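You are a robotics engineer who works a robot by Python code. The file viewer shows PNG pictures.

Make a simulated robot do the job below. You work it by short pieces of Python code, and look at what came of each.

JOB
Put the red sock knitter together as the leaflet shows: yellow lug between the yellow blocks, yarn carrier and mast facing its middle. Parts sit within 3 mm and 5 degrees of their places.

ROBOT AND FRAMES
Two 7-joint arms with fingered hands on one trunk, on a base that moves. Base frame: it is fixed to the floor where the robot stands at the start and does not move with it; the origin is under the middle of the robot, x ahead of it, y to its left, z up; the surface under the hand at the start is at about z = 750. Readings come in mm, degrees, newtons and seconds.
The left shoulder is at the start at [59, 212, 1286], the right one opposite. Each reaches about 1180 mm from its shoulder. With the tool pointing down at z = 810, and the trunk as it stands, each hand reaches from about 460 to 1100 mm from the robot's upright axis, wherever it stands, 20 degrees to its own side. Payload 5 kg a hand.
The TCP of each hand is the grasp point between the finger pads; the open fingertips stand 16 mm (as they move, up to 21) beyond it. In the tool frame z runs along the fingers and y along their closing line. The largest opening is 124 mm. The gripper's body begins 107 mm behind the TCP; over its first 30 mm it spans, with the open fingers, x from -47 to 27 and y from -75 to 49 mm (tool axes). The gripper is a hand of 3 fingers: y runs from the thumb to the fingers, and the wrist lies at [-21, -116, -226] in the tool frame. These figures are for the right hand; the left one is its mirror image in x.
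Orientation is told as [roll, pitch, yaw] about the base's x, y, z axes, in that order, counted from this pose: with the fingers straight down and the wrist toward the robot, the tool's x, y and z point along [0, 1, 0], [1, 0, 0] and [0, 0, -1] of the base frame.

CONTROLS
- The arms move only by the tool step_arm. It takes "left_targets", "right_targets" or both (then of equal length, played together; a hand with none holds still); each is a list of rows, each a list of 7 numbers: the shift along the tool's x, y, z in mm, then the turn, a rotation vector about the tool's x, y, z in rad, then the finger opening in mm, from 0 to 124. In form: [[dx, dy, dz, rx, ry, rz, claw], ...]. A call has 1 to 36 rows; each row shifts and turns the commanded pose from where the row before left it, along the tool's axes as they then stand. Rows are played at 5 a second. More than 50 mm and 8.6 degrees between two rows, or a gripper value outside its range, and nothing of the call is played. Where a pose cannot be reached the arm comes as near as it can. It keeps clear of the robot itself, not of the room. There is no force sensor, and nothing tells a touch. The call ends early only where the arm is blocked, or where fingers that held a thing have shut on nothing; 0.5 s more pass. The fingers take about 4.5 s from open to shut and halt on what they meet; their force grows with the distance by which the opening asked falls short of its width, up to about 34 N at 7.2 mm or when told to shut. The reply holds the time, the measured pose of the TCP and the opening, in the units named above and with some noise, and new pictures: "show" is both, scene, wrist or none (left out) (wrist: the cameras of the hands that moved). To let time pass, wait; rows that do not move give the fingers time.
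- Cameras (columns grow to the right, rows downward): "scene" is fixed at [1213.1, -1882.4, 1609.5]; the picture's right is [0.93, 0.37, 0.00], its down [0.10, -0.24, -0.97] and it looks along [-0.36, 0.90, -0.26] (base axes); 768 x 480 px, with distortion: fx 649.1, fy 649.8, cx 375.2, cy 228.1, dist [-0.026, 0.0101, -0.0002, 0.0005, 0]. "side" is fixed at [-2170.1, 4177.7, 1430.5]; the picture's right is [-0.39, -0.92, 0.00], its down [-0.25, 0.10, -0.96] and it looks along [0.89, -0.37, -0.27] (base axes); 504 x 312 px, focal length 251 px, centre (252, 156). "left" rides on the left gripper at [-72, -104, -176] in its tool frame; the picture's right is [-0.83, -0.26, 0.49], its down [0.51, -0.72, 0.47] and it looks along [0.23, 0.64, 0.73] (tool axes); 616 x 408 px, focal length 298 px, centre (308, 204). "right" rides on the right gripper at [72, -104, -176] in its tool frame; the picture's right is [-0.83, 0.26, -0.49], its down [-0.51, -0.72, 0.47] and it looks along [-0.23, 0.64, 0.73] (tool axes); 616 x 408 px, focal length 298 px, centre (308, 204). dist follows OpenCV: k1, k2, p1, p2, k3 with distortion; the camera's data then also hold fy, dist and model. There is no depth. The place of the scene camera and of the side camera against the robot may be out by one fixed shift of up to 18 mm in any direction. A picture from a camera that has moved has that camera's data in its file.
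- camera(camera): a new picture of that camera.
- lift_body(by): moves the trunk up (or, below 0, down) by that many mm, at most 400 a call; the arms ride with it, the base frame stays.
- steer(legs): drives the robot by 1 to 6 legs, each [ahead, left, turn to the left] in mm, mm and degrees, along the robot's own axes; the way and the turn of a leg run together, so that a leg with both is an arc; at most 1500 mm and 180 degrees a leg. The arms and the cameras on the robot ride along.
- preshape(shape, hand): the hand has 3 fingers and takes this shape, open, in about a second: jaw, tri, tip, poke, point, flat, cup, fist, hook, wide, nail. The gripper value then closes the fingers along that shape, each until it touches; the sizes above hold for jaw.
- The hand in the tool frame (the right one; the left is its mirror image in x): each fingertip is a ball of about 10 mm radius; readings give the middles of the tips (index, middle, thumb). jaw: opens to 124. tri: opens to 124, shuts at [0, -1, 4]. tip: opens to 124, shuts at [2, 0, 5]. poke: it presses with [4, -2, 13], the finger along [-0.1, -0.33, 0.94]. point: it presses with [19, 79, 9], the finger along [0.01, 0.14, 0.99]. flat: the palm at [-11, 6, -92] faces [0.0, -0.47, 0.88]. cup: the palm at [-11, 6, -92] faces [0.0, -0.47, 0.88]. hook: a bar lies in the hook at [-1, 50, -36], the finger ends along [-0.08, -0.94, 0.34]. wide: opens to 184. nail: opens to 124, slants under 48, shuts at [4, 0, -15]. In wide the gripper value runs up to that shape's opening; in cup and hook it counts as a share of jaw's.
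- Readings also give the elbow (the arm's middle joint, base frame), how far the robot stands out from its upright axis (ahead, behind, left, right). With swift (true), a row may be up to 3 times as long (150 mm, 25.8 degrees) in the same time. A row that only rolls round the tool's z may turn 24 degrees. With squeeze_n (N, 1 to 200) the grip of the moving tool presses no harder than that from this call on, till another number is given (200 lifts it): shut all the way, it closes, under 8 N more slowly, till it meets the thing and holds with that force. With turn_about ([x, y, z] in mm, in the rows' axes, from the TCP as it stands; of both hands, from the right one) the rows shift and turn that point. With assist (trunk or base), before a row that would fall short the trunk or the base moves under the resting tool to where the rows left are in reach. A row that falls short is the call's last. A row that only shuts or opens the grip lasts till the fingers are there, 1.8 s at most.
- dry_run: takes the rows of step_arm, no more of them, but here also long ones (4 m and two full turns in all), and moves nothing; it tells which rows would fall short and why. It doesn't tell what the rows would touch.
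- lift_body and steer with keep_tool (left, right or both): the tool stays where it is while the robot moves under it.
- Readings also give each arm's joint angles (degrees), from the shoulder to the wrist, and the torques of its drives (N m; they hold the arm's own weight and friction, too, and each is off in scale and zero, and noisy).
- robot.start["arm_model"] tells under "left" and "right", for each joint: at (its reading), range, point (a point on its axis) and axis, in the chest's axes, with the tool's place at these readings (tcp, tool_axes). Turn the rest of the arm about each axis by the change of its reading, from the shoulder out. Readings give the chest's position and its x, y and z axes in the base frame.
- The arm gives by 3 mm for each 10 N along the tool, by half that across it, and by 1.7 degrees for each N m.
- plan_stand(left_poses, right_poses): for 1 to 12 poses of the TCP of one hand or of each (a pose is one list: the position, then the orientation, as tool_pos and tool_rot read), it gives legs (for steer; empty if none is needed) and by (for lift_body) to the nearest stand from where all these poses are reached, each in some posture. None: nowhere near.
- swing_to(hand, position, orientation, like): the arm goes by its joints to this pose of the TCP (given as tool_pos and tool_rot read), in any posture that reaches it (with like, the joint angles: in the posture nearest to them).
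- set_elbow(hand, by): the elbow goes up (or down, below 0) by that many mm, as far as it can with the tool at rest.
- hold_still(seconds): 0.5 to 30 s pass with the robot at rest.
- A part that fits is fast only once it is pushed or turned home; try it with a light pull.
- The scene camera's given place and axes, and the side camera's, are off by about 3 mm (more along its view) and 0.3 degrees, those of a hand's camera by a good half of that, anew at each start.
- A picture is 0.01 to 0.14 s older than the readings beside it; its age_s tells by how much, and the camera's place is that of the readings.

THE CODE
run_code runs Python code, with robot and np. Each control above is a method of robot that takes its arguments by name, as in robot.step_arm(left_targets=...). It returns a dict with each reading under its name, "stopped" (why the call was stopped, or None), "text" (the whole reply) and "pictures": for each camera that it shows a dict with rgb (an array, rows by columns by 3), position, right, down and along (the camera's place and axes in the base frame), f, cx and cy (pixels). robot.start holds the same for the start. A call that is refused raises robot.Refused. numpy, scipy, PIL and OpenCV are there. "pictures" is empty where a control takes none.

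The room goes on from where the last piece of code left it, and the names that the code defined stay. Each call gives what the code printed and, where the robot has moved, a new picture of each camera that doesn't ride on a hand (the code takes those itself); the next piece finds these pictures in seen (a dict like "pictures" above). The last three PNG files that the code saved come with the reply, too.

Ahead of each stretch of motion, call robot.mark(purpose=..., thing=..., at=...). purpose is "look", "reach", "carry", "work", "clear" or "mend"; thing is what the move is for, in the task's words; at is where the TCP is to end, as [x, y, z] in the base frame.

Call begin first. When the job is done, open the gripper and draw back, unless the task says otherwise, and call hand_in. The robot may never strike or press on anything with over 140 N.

Request:
begin()

```text
The code runs in /workdir/runs/start0.
t: 0.0
left_tool_pos: [481.9, 581.1, 1082.9]
left_tool_rot: [-0.1, 0.0, 0.0]
left_width: 123.5
left_shape: jaw
left_fingertips: [[-9.2, 70.6, 3.6], [16.4, 71.3, 5.5], [-0.6, -72.1, 1.7]]
left_joint angles: [8.3, 54.5, 46.4, 124.0, 66.6, -93.5, 6.1]
left_joint torques: [8.92, 28.83, 15.55, 4.15, 0.12, 1.38, 0.13]
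left_elbow: [18.8, 614.8, 1033.6]
right_tool_pos: [691.9, 41.5, 1055.7]
right_tool_rot: [0.0, 0.0, 0.1]
right_width: 123.6
right_shape: jaw
right_fingertips: [[8.9, 71.3, 3.8], [-15.9, 71.6, 4.8], [0.5, -72.1, 1.5]]
right_joint angles: [71.6, 11.7, -42.3, 113.3, 18.0, -113.3, 48.2]
right_joint torques: [52.52, -3.88, 9.57, 11.64, -0.84, 0.72, 0.13]
right_elbow: [433.7, -285.7, 992.5]
trunk travel left (down, up): [-476.0, 87.0]
robot x, y, heading: [-0.9, -3.0, -0.1]
stands out: [788.0, 260.0, 702.0, 368.0]
chest position: [40.9, -0.1, 1293.5]
chest axes: [[0.922, 0.0, -0.3872], [0.0, 1.0, 0.0], [0.3872, 0.0, 0.922]]
at 0 s; pictures: scene, side
```

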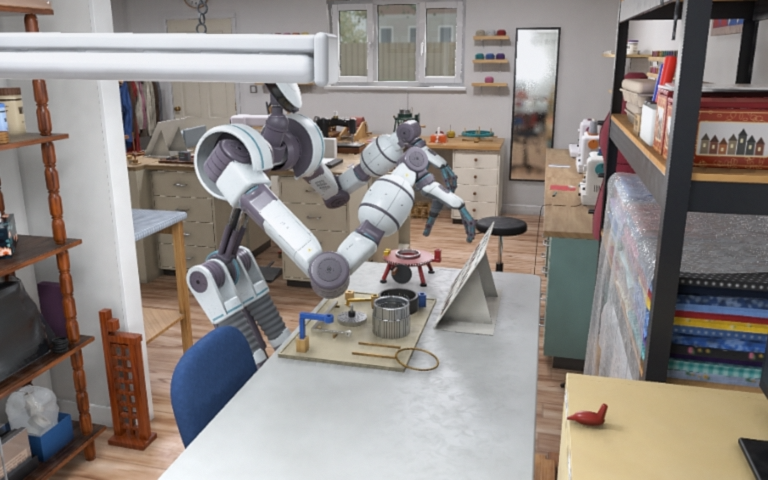

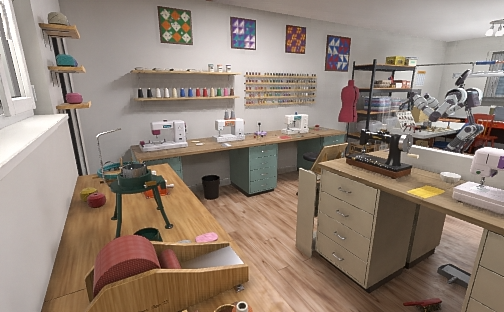

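```python
from PIL import Image
import cv2
print(robot.start.keys())
def save(p,name,scale=1,crop=None):
    im=Image.fromarray(p['rgb'])
    if crop: im=im.crop(crop)
    if scale!=1: im=im.resize((int(im.width*scale),int(im.height*scale)),Image.LANCZOS)
    im.save(name)
R=robot.camera(camera='right'); L=robot.camera(camera='left'); S=robot.camera(camera='scene')
print(R['text'])
pr=R['pictures']['right']; pl=L['pictures']['left']; ps=S['pictures']['scene']
print({k:v for k,v in pr.items() if k!='rgb'})
print({k:v for k,v in ps.items() if k!='rgb'})
save(pr,'r.png',2); save(pl,'l.png',2); save(ps,'s.png',5,(260,210,520,390))
print(robot.start['arm_model'])
```

```text
dict_keys(['stopped', 'text', 't', 'left_tool_pos', 'left_tool_rot', 'left_width', 'left_shape', 'left_fingertips', 'left_joint angles', 'left_joint torques', 'left_elbow', 'right_tool_pos', 'right_tool_rot', 'right_width', 'right_shape', 'right_fingertips', 'right_joint angles', 'right_joint torques', 'right_elbow', 'trunk travel left (down, up)', 'robot x, y, heading', 'stands out', 'chest position', 'chest axes', 'pictures', 'arm_model'])
taken
{'position': array([ 587.4,  113.4, 1231.8]), 'right': array([ 0.2631, -0.829 ,  0.4934]), 'down': array([-0.7216, -0.5085, -0.4699]), 'along': array([ 0.6405, -0.2324, -0.732 ]), 'f': 298.1, 'cx': 308.0, 'cy': 204.0, 'age_s': 0.037}
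{'position': array([ 1213.1, -1882.4,  1609.5]), 'right': array([0.9273, 0.3743, 0.    ]), 'down': array([ 0.096 , -0.2379, -0.9665]), 'along': array([-0.3618,  0.8963, -0.2566]), 'f': 649.1, 'cx': 375.2, 'cy': 228.1, 'fy': 649.8, 'dist': array([-0.026 ,  0.0101, -0.0002,  0.0005,  0.    ]), 'model': 'radial', 'age_s': 0.02}
{'left': {'at': [8.33, 54.46, 46.45, 124.01, 66.62, -93.48, 6.1], 'range': [[-66.0, 170.0], [-23.0, 147.0], [-147.0, 147.0], [2.0, 144.0], [-164.0, 164.0], [-115.0, 115.0], [-172.0, 172.0]], 'point': [[20.0, 127.9, 0.0], [20.0, 211.7, 0.0], [32.1, 328.5, -82.5], [81.7, 616.2, -250.6], [159.4, 633.9, -128.5], [293.6, 602.0, 138.3], [341.2, 602.0, 110.6]], 'axis': [[0.0, -1.0, 0.0], [0.9894, 0.0, 0.1449], [-0.0842, -0.8138, 0.5751], [0.7984, -0.4004, -0.4497], [-0.4471, 0.106, -0.8882], [-0.0534, -0.9943, -0.0918], [-0.8641, 0.0, 0.5033]], 'slides': [False, False, False, False, False, False, False], 'tcp': [487.7, 580.7, -24.8], 'tool_axes': [[0.0, 1.0, 0.0], [0.922, 0.0, 0.3872], [0.3872, 0.0, -0.922]]}, 'right': {'at': [71.57, 11.69, -42.27, 113.26, 18.03, -113.26, 48.23], 'range': [[-66.0, 170.0], [-23.0, 147.0], [-147.0, 147.0], [2.0, 144.0], [-164.0, 164.0], [-115.0, 115.0], [-172.0, 172.0]], 'point': [[20.0, -128.0, 0.0], [20.0, -211.7, 0.0], [153.3, -240.8, -44.4], [477.5, -285.0, -124.4], [508.6, -185.6, -22.5], [498.6, 20.2, 196.0], [546.2, 20.2, 168.3]], 'axis': [[0.0, -1.0, 0.0], [-0.3161, 0.0, -0.9487], [0.929, -0.2027, -0.3095], [0.0703, -0.7246, 0.6856], [-0.0332, 0.6852, 0.7276], [0.3754, -0.6661, 0.6444], [0.864, -0.0001, -0.5034]], 'slides': [False, False, False, False, False, False, False], 'tcp': [692.7, 41.5, 32.9], 'tool_axes': [[0.0001, 1.0, 0.0], [0.922, -0.0001, 0.3871], [0.3871, 0.0, -0.922]]}}
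at 0 s; pictures: r.png, l.png, s.png
```

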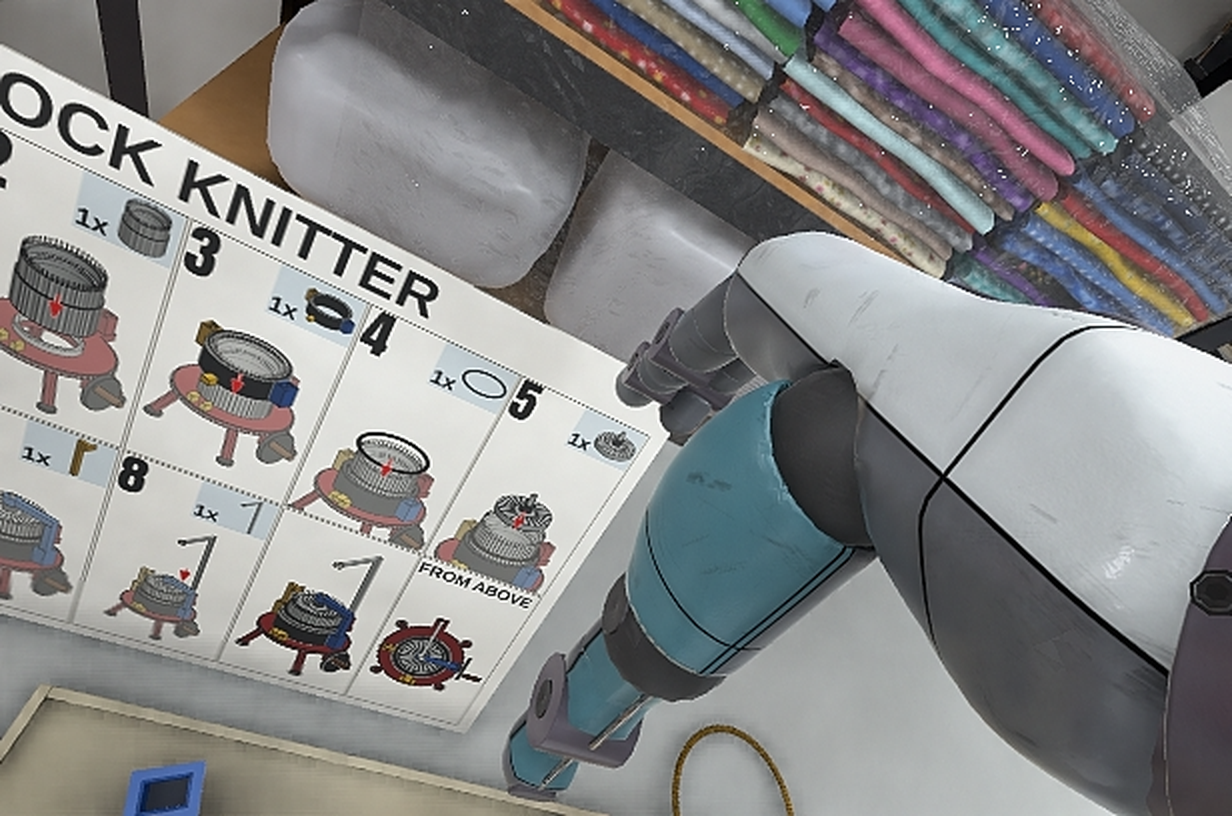

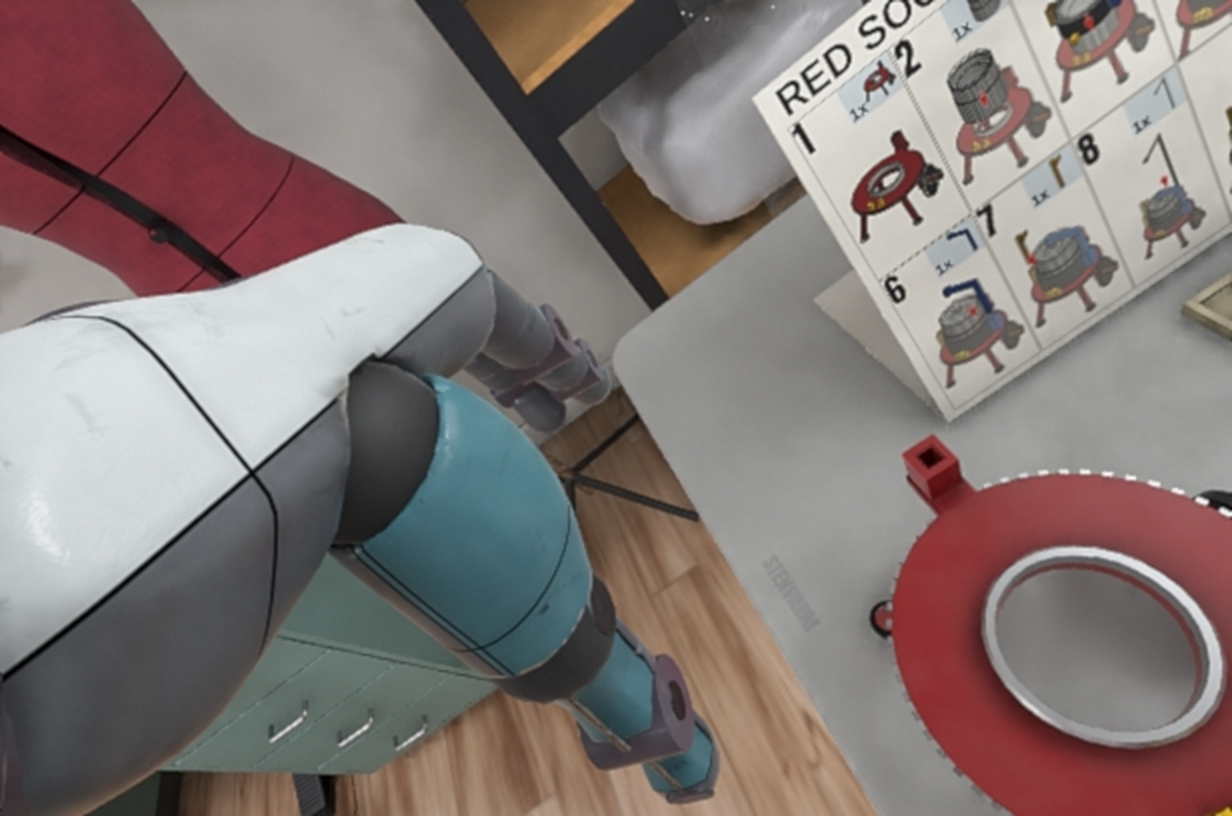

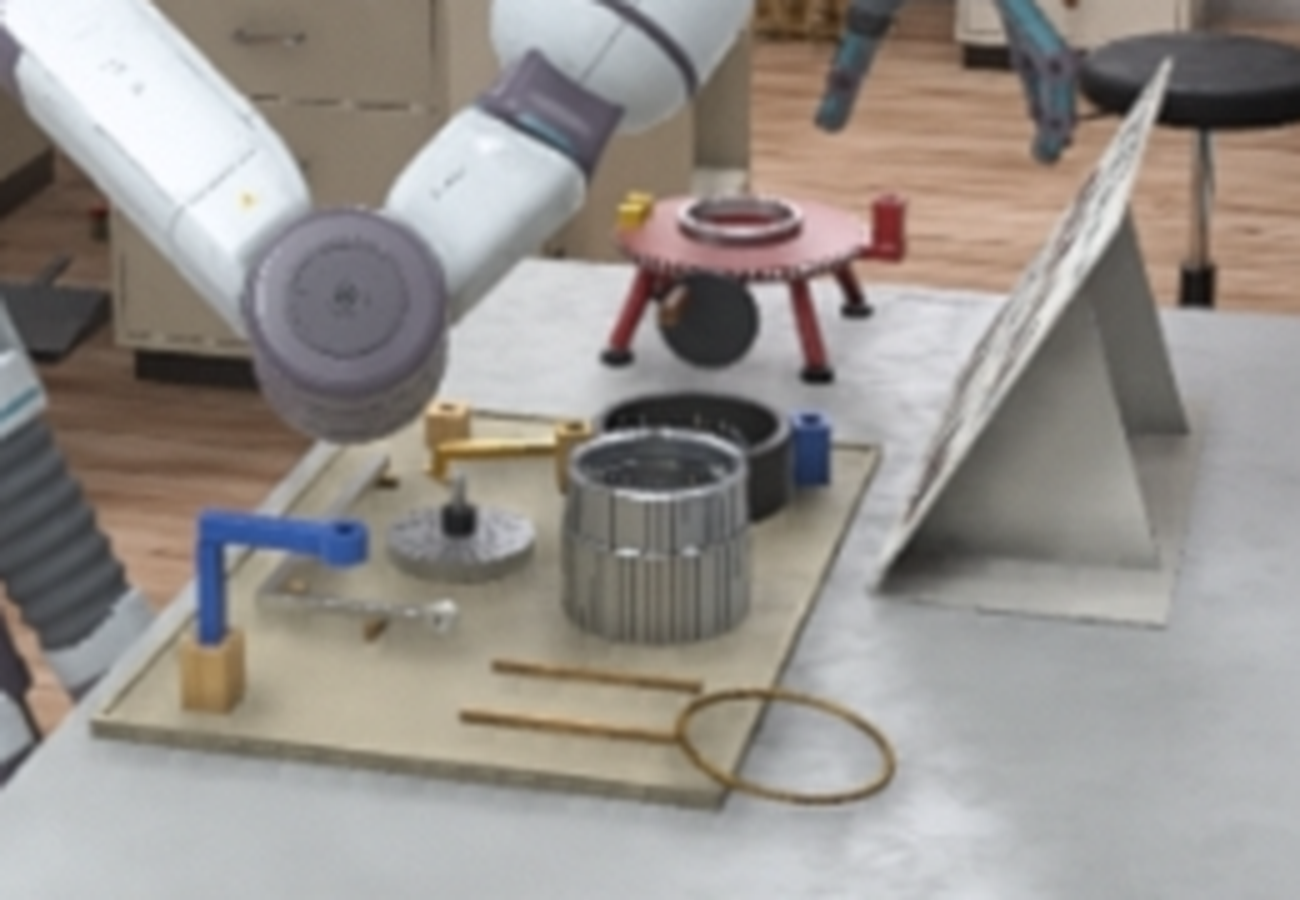

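```python
def grab(cam,n=4):
    ps=[robot.camera(camera=cam)['pictures'][cam] for i in range(n)]
    p=dict(ps[-1]); p['rgb']=np.clip(np.mean([q['rgb'].astype(float) for q in ps],0),0,255).round().astype(np.uint8)
    for k in ['position','right','down','along']:
        p[k]=np.mean([q[k] for q in ps],0)
    return p
pr0=grab('right',6); pl0=grab('left',6); ps0=grab('scene',8)
save(pr0,'a.png',7,(0,85,200,275)); save(pr0,'b.png',7,(130,160,340,370)); save(pr0,'c.png',8,(0,205,190,350))
```

```text
at 0 s; pictures: a.png, b.png, c.png
```

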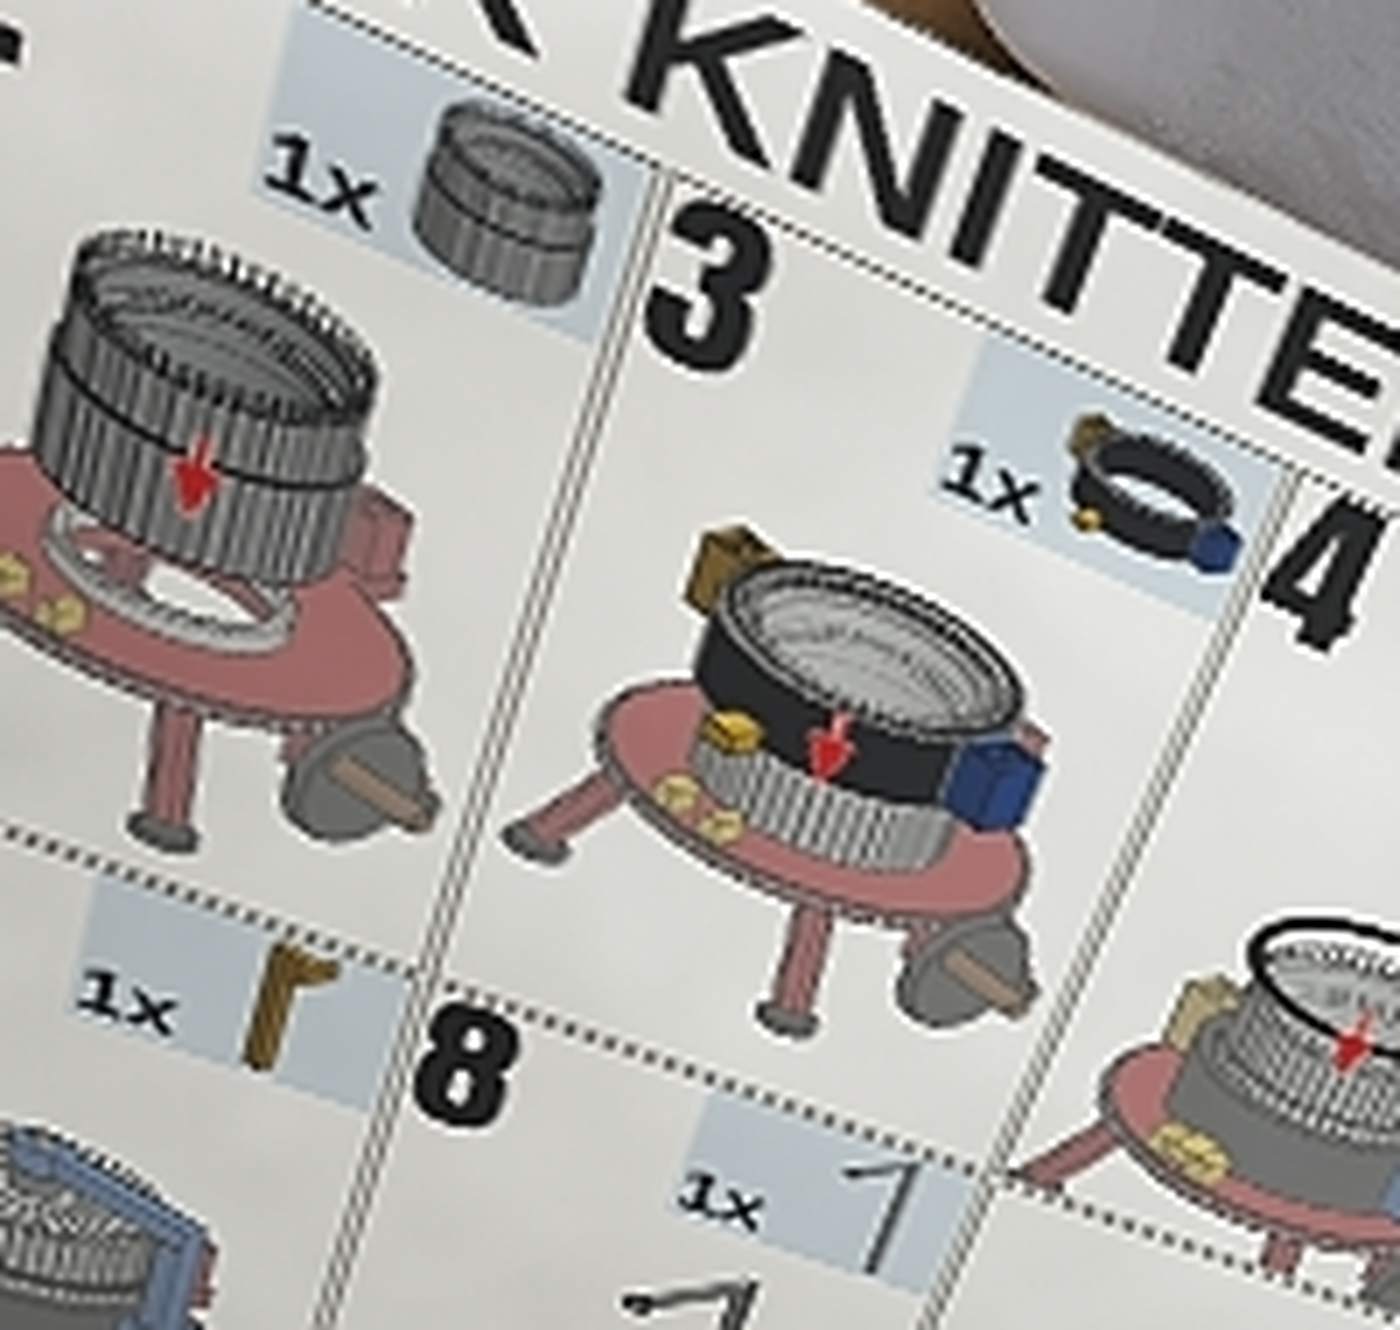

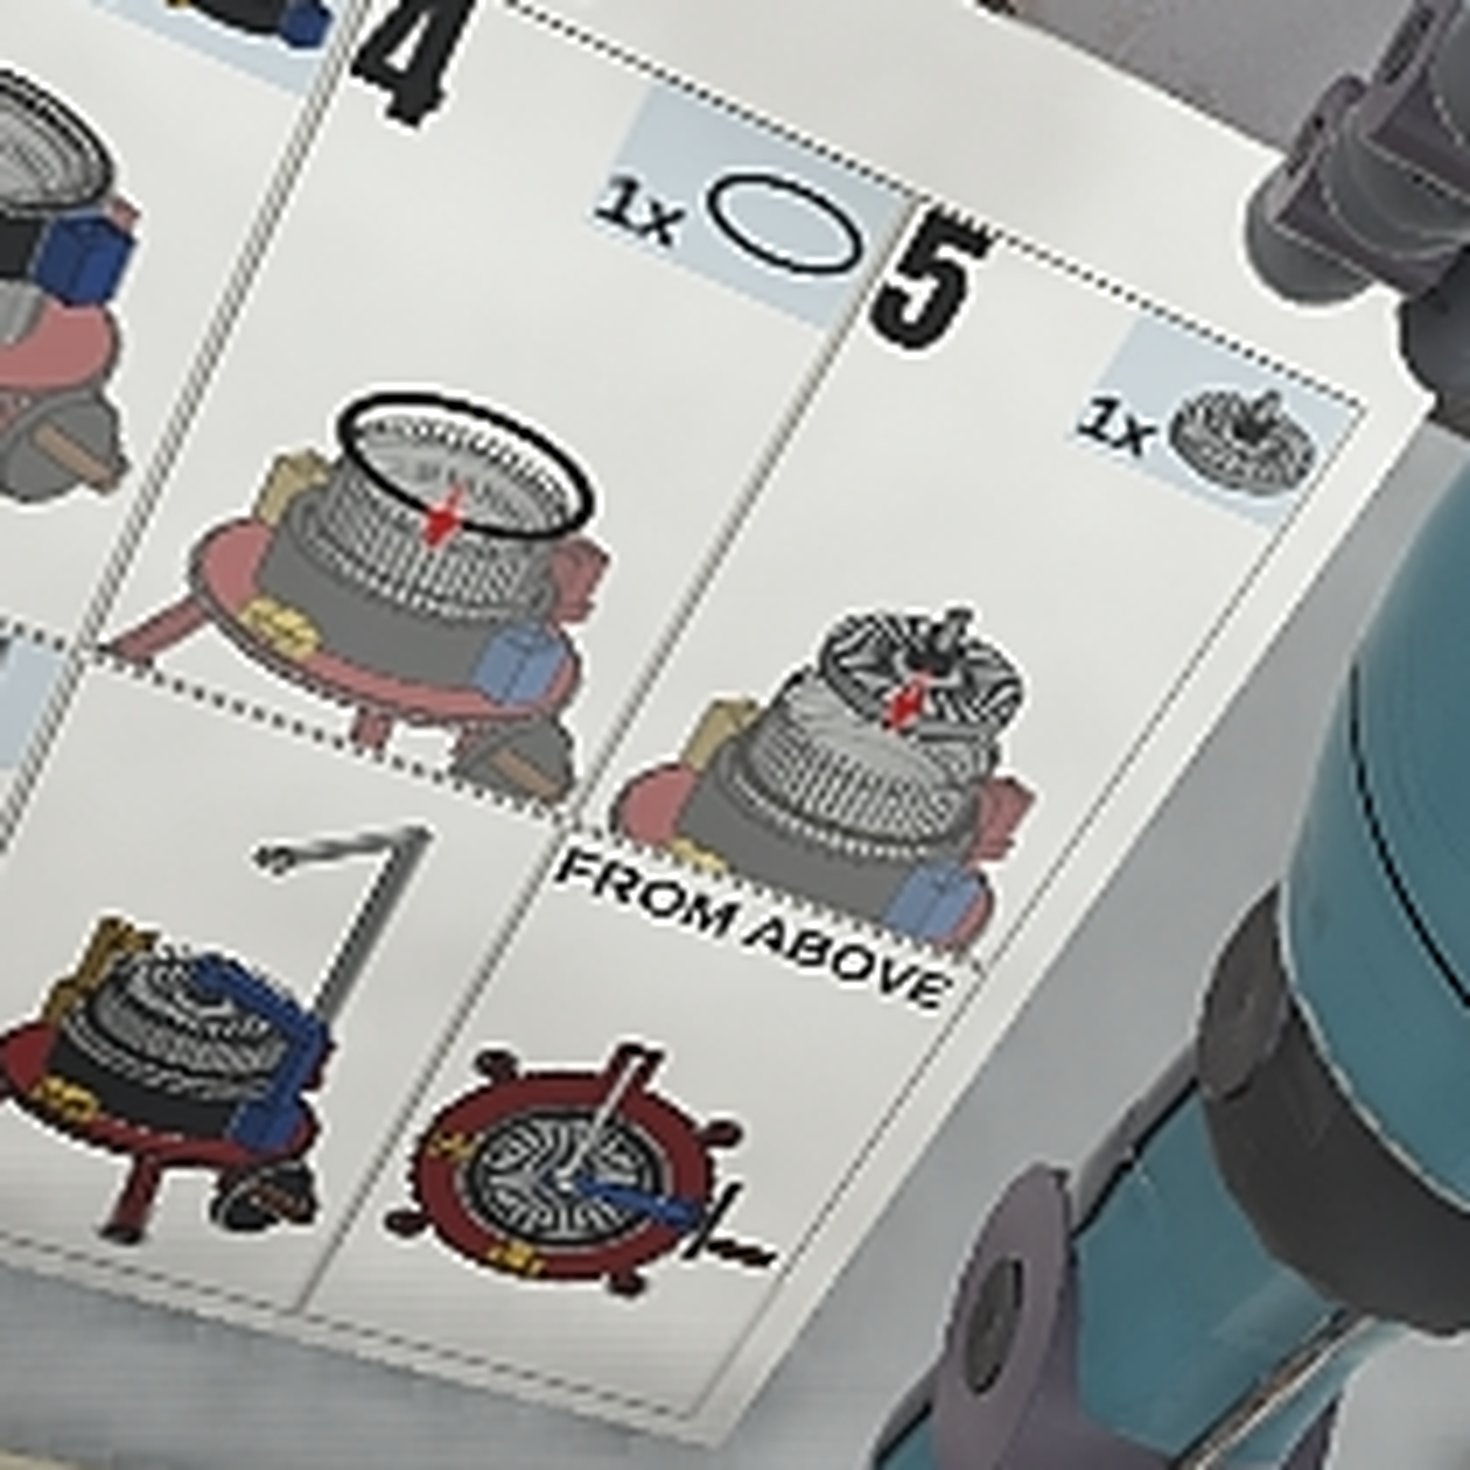

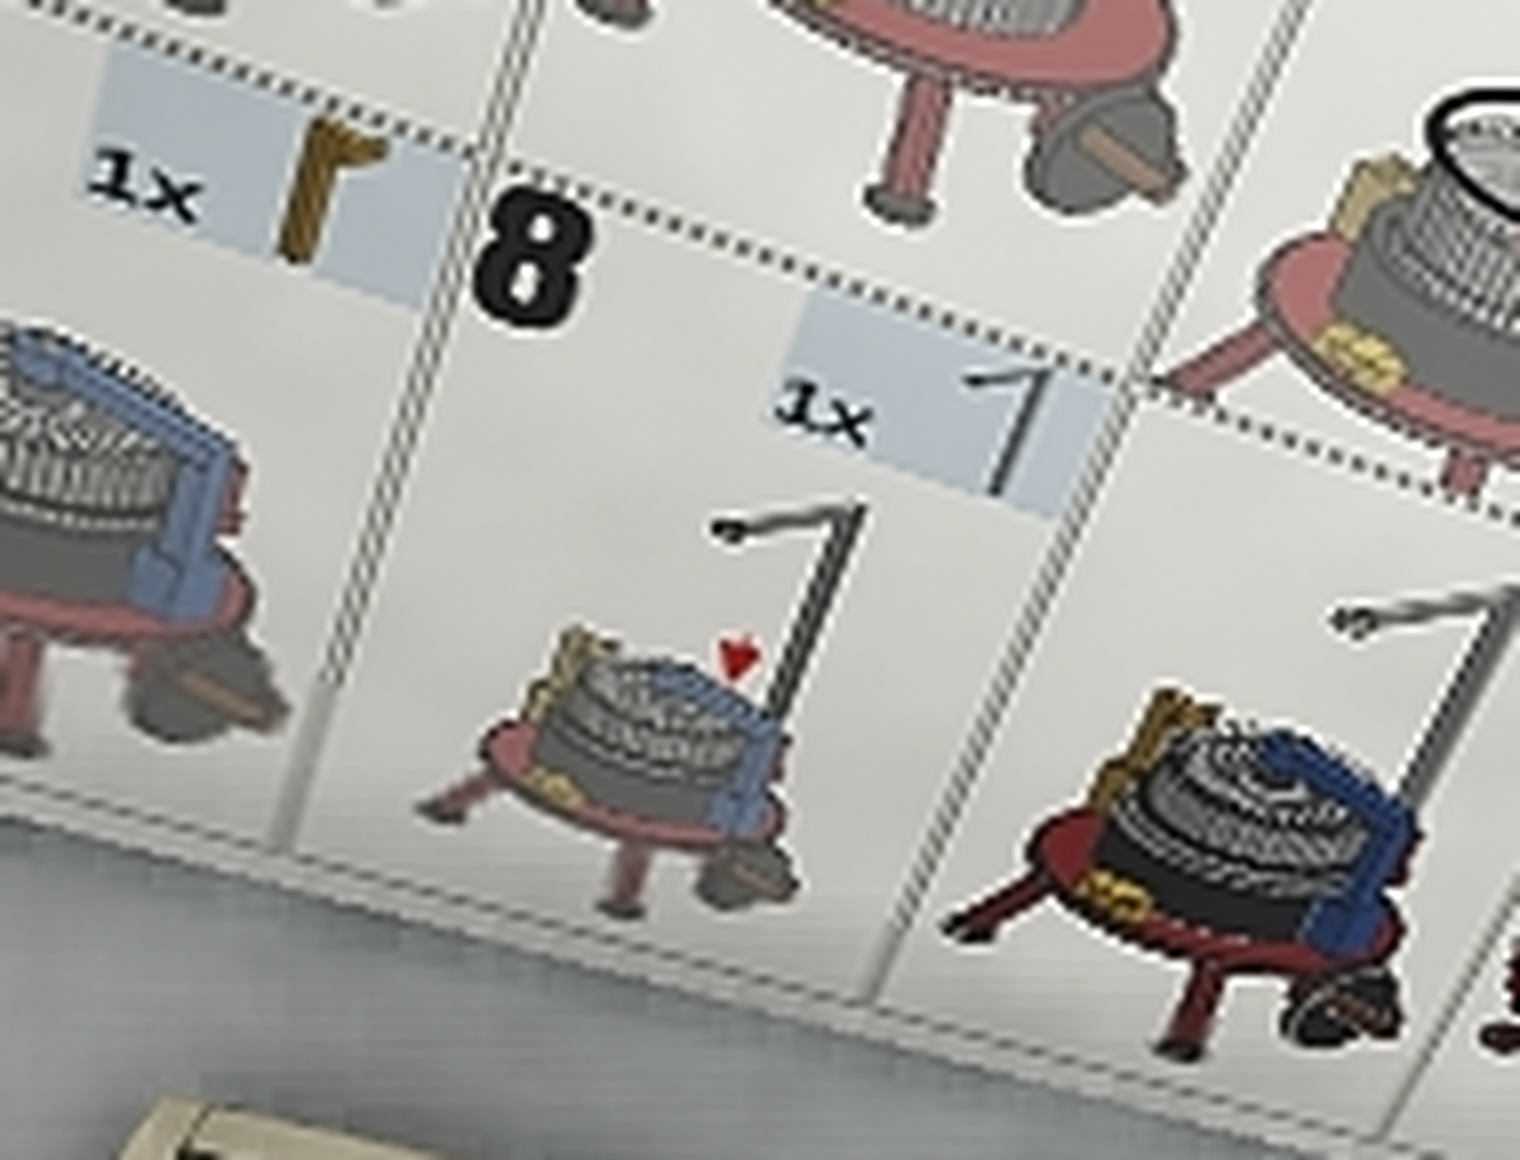

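```python
save(pl0,'a.png',7,(390,0,616,215)); save(ps0,'b.png',11,(270,275,400,375)); save(ps0,'c.png',11,(340,240,450,380))
```

```text
at 0 s; pictures: a.png, b.png, c.png
```

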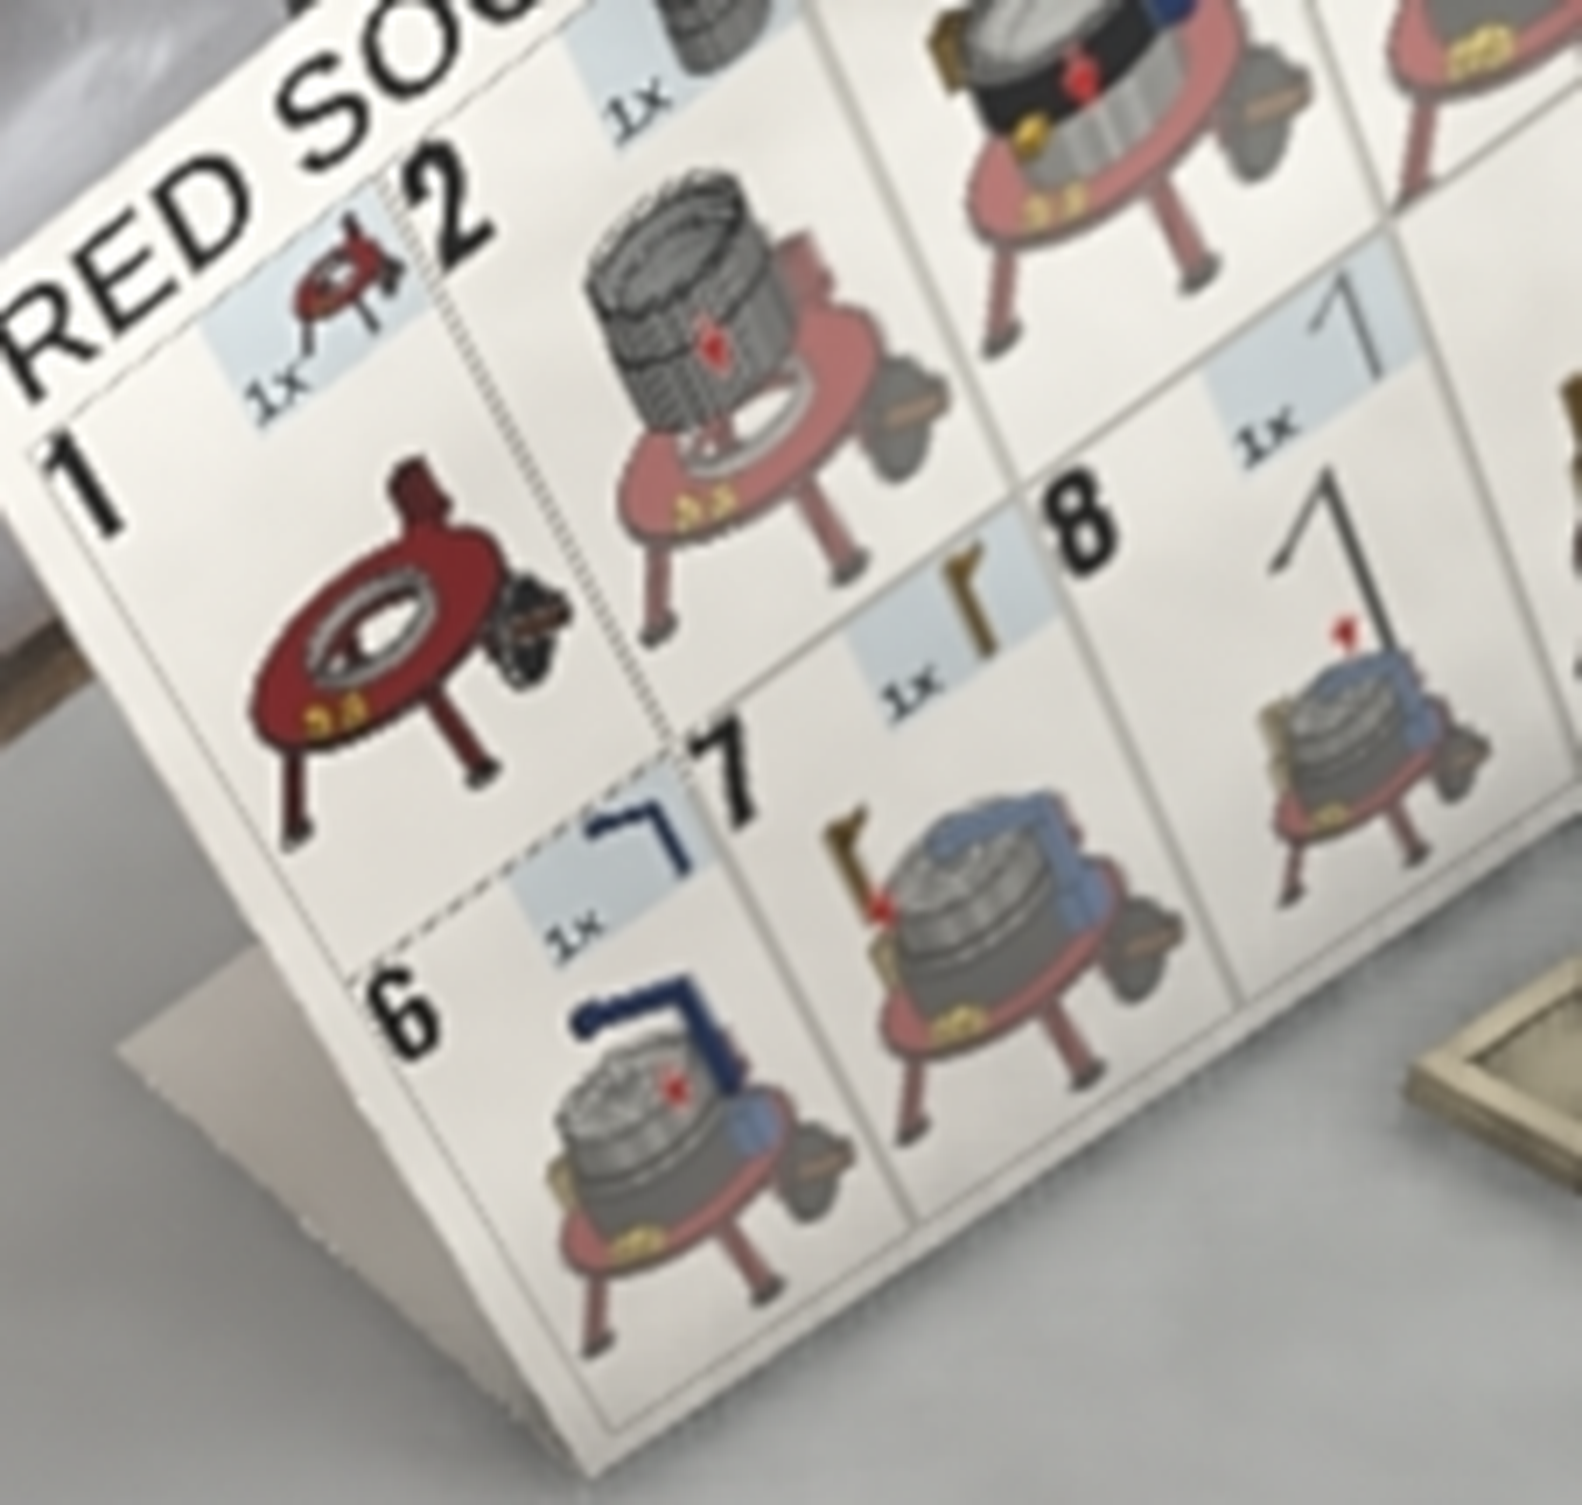

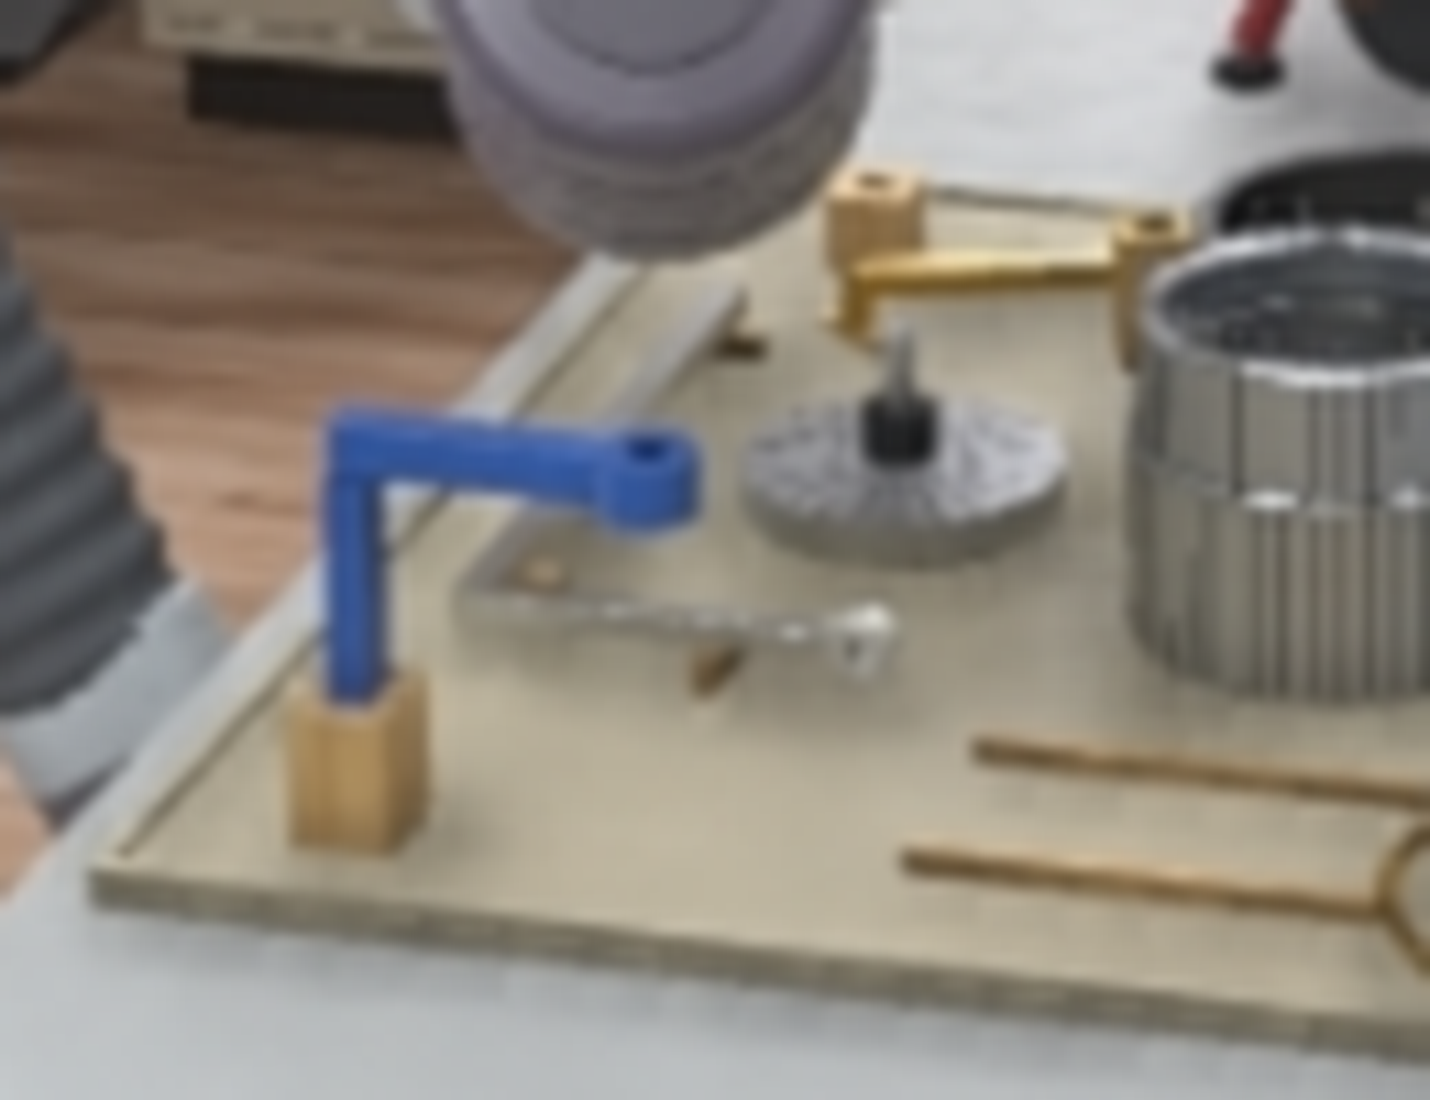

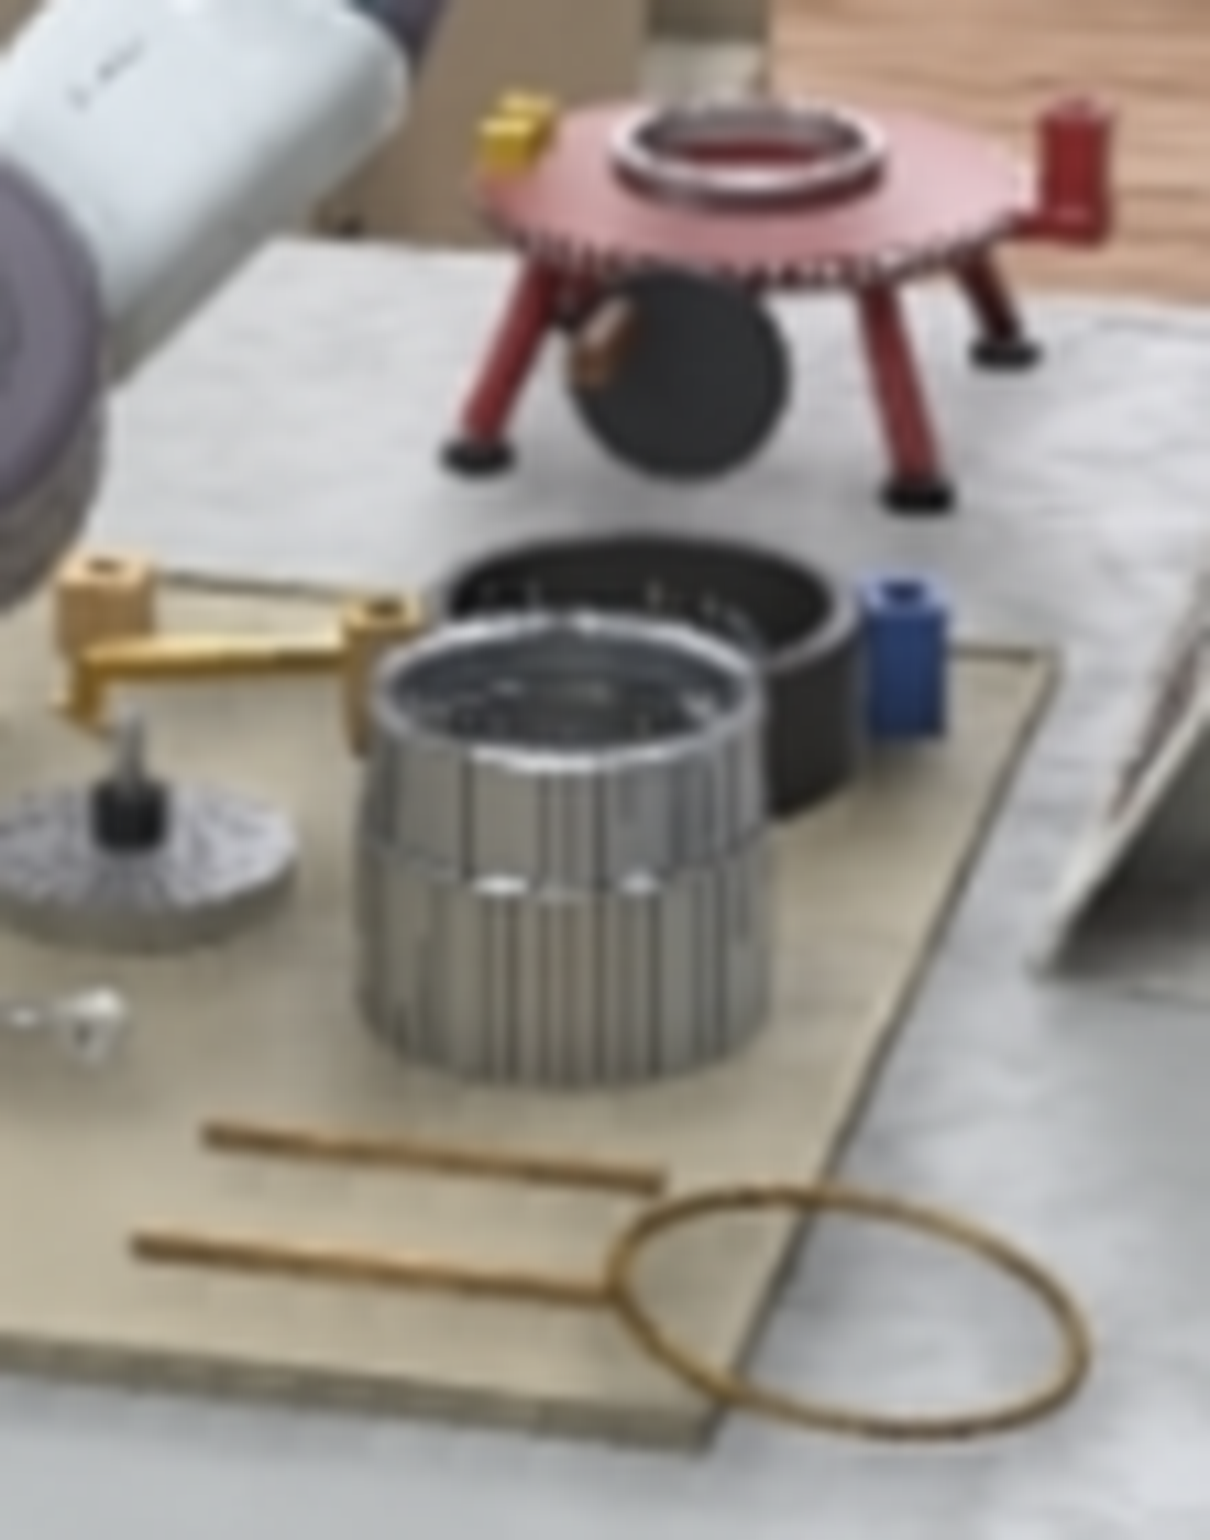

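```python
from scipy.spatial.transform import Rotation as Ro
from scipy.optimize import least_squares
np.set_printoptions(precision=2,suppress=True,linewidth=160)
def camR(p):
    M=np.array([p['right'],p['down'],p['along']],float)
    u,s,vt=np.linalg.svd(M); return u@vt
def proj(p,X):
    X=np.asarray(X,float); c=(X-p['position'])@camR(p).T
    x=c[...,0]/c[...,2]; y=c[...,1]/c[...,2]
    if 'dist' in p:
        k1,k2,p1,p2,k3=p['dist']; r2=x*x+y*y; d=1+k1*r2+k2*r2*r2+k3*r2**3
        x,y=x*d+2*p1*x*y+p2*(r2+2*x*x), y*d+p1*(r2+2*y*y)+2*p2*x*y
    return np.stack([p['f']*x+p['cx'],p.get('fy',p['f'])*y+p['cy']],-1)
def ray(p,uv):
    uv=np.asarray(uv,float)
    x=(uv[...,0]-p['cx'])/p['f']; y=(uv[...,1]-p['cy'])/p.get('fy',p['f'])
    if 'dist' in p:
        k1,k2,p1,p2,k3=p['dist']; x0,y0=x,y
        for i in range(8):
            r2=x*x+y*y; d=1+k1*r2+k2*r2*r2+k3*r2**3
            x,y=(x0-(2*p1*x*y+p2*(r2+2*x*x)))/d,(y0-(p1*(r2+2*y*y)+2*p2*x*y))/d
    v=np.stack([x,y,np.ones_like(x)],-1)@camR(p)
    return v/np.linalg.norm(v,axis=-1,keepdims=True)
def onz(p,uv,z):
    v=ray(p,uv); t=(z-p['position'][2])/v[...,2]
    return p['position']+v*t[...,None]
def tri(obs):
    A=np.zeros((3,3)); b=np.zeros(3)
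    for p,uv in obs:
        v=ray(p,uv); M=np.eye(3)-np.outer(v,v); A+=M; b+=M@p['position']
    X=np.linalg.solve(A,b)
    return X,[np.round(proj(p,X)-np.array(uv),2).tolist() for p,uv in obs]
from PIL import ImageDraw
def ortho(p,z,x0,x1,y0,y1,res=2,name=None,grid=50):
    # up = +x, left=+y ; pixel coords are continuous with (0,0) the corner of the first pixel
    xs=x1-(np.arange(int((x1-x0)*res))+.5)/res; ys=y1-(np.arange(int((y1-y0)*res))+.5)/res
    X,Y=np.meshgrid(xs,ys,indexing='ij'); P=np.stack([X,Y,np.full_like(X,z)],-1)
    uv=(proj(p,P)-0.5).astype(np.float32)
    im=Image.fromarray(cv2.remap(p['rgb'],uv[...,0],uv[...,1],cv2.INTER_CUBIC))
    d=ImageDraw.Draw(im,'RGBA')
    for gx in np.arange(np.ceil(x0/grid)*grid,x1,grid):
        r=(x1-gx)*res; d.line([(0,r),(im.width,r)],fill=(0,255,255,80)); d.text((2,r),str(int(gx)),fill=(255,0,255,255))
    for gy in np.arange(np.ceil(y0/grid)*grid,y1,grid):
        c=(y1-gy)*res; d.line([(c,0),(c,im.height)],fill=(0,255,255,80)); d.text((c+2,2),str(int(gy)),fill=(255,0,255,255))
    if name: im.save(name)
    return im
ortho(ps0,755,250,950,-350,700,1.3,'a.png')
B=lambda u,v:(270+u/11,275+v/11); C=lambda u,v:(340+u/11,240+v/11)
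print('socket top',tri([(ps0,C(1075,108)),(pl0,(931/2,457/2))]))
print('tray corner',tri([(ps0,C(1060,650)),(pl0,(390+1410/7,1075/7)),(pr0,(45/2,686/2))]))
print('tray corner LR',tri([(pl0,(390+1410/7,1075/7)),(pr0,(45/2,686/2))]))
print('blue socket top',tri([(ps0,C(903,592)),(pr0,(165/2,793/2))]))
print('collar',tri([(ps0,C(748,147)),(pl0,(1098/2,640/2))]))
for n,uv,z in [('cyl bottom',C(565,1000),755),('dial',B(905,460),770),('blue block',B(358,830),755),('ring',C(848,1310),758),('mast corner',B(475,600),770),('mast foot',B(725,295),770),('eye',B(860,640),770),('carrier head',B(850,280),775),('wood block',B(875,265),755)]:
    print(n,onz(ps0,uv,z))
```

```text
socket top (array([536.49, 446.76, 882.39]), [[0.45, -0.14], [1.34, 0.95]])
tray corner (array([602.45, 222.11, 766.06]), [[0.68, 0.53], [2.3, -1.18], [-4.05, 0.93]])
tray corner LR (array([605.09, 221.31, 759.39]), [[0.38, 0.11], [0.1, -0.45]])
blue socket top (array([577.47, 132.14, 815.97]), [[0.82, 0.02], [-1.18, 3.43]])
collar (array([420.03, 433.16, 857.99]), [[0.56, -0.02], [2.32, 1.69]])
cyl bottom [538.26 -71.77 755.  ]
dial [389.09 -45.05 770.  ]
blue block [ 341.45 -306.24  755.  ]
ring [ 680.48 -237.59  758.  ]
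mast corner [ 316.22 -186.85  770.  ]
mast foot [280.16  57.95 770.  ]
eye [ 430.76 -170.57  770.  ]
carrier head [317.28  73.36 775.  ]
wood block [297.86 135.74 755.  ]
at 0 s; pictures: a.png
```

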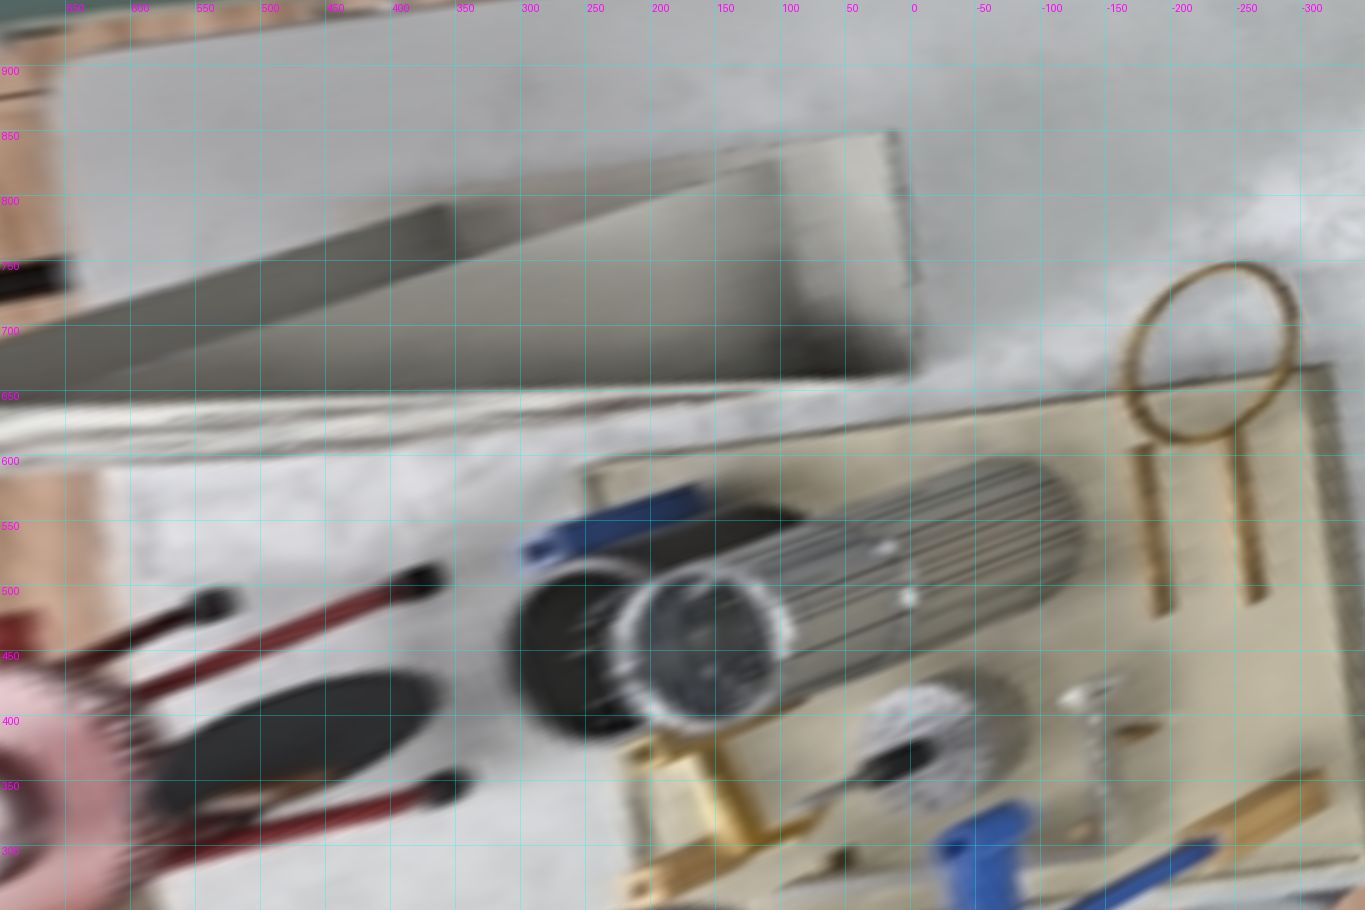

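```python
save(ps0,'a.png',4,(60,180,400,480))
for n,uv,z in [('iron leg',(187,350),0),('iron top',(186,213),850),('white pillar',(150,430),0),('desk',(300,280),0),('chair top',(220,328),850),('table corner',(364,262),750),('table near',(160,478),750)]:
    print(n,onz(ps0,uv,z))
R0=np.array([[0,1,0],[1,0,0],[0,0,-1.]]).T
def rotm(rpy): return Ro.from_euler('xyz',rpy,degrees=True).as_matrix()@R0
def rpy(M): return Ro.from_matrix(M@R0.T).as_euler('xyz',degrees=True)
print(robot.plan_stand(left_poses=[[538,-72,840,0,0,0],[420,433,960,0,0,0],[500,120,790,0,0,0],[389,-45,790,0,0,0]]))
print(robot.plan_stand(right_poses=[[538,-72,840,0,0,0],[420,433,960,0,0,30],[500,120,790,0,0,0],[389,-45,790,0,0,0]]))
```

```text
iron leg [-1038.76   843.08     0.  ]
iron top [-847.39  688.85  850.  ]
white pillar [-675.29  109.2     0.  ]
desk [-1012.57  2138.       0.  ]
chair top [ 146.94 -440.51  850.  ]
table corner [169.45 574.03 750.  ]
table near [ 348.95 -956.97  750.  ]
{'stopped': None, 'text': 'legs: []\nby: 0.0', 'legs': [], 'by': 0.0, 'pictures': {}}
{'stopped': None, 'text': 'legs: []\nby: 0.0', 'legs': [], 'by': 0.0, 'pictures': {}}
at 0 s; pictures: scene, side, a.png
```

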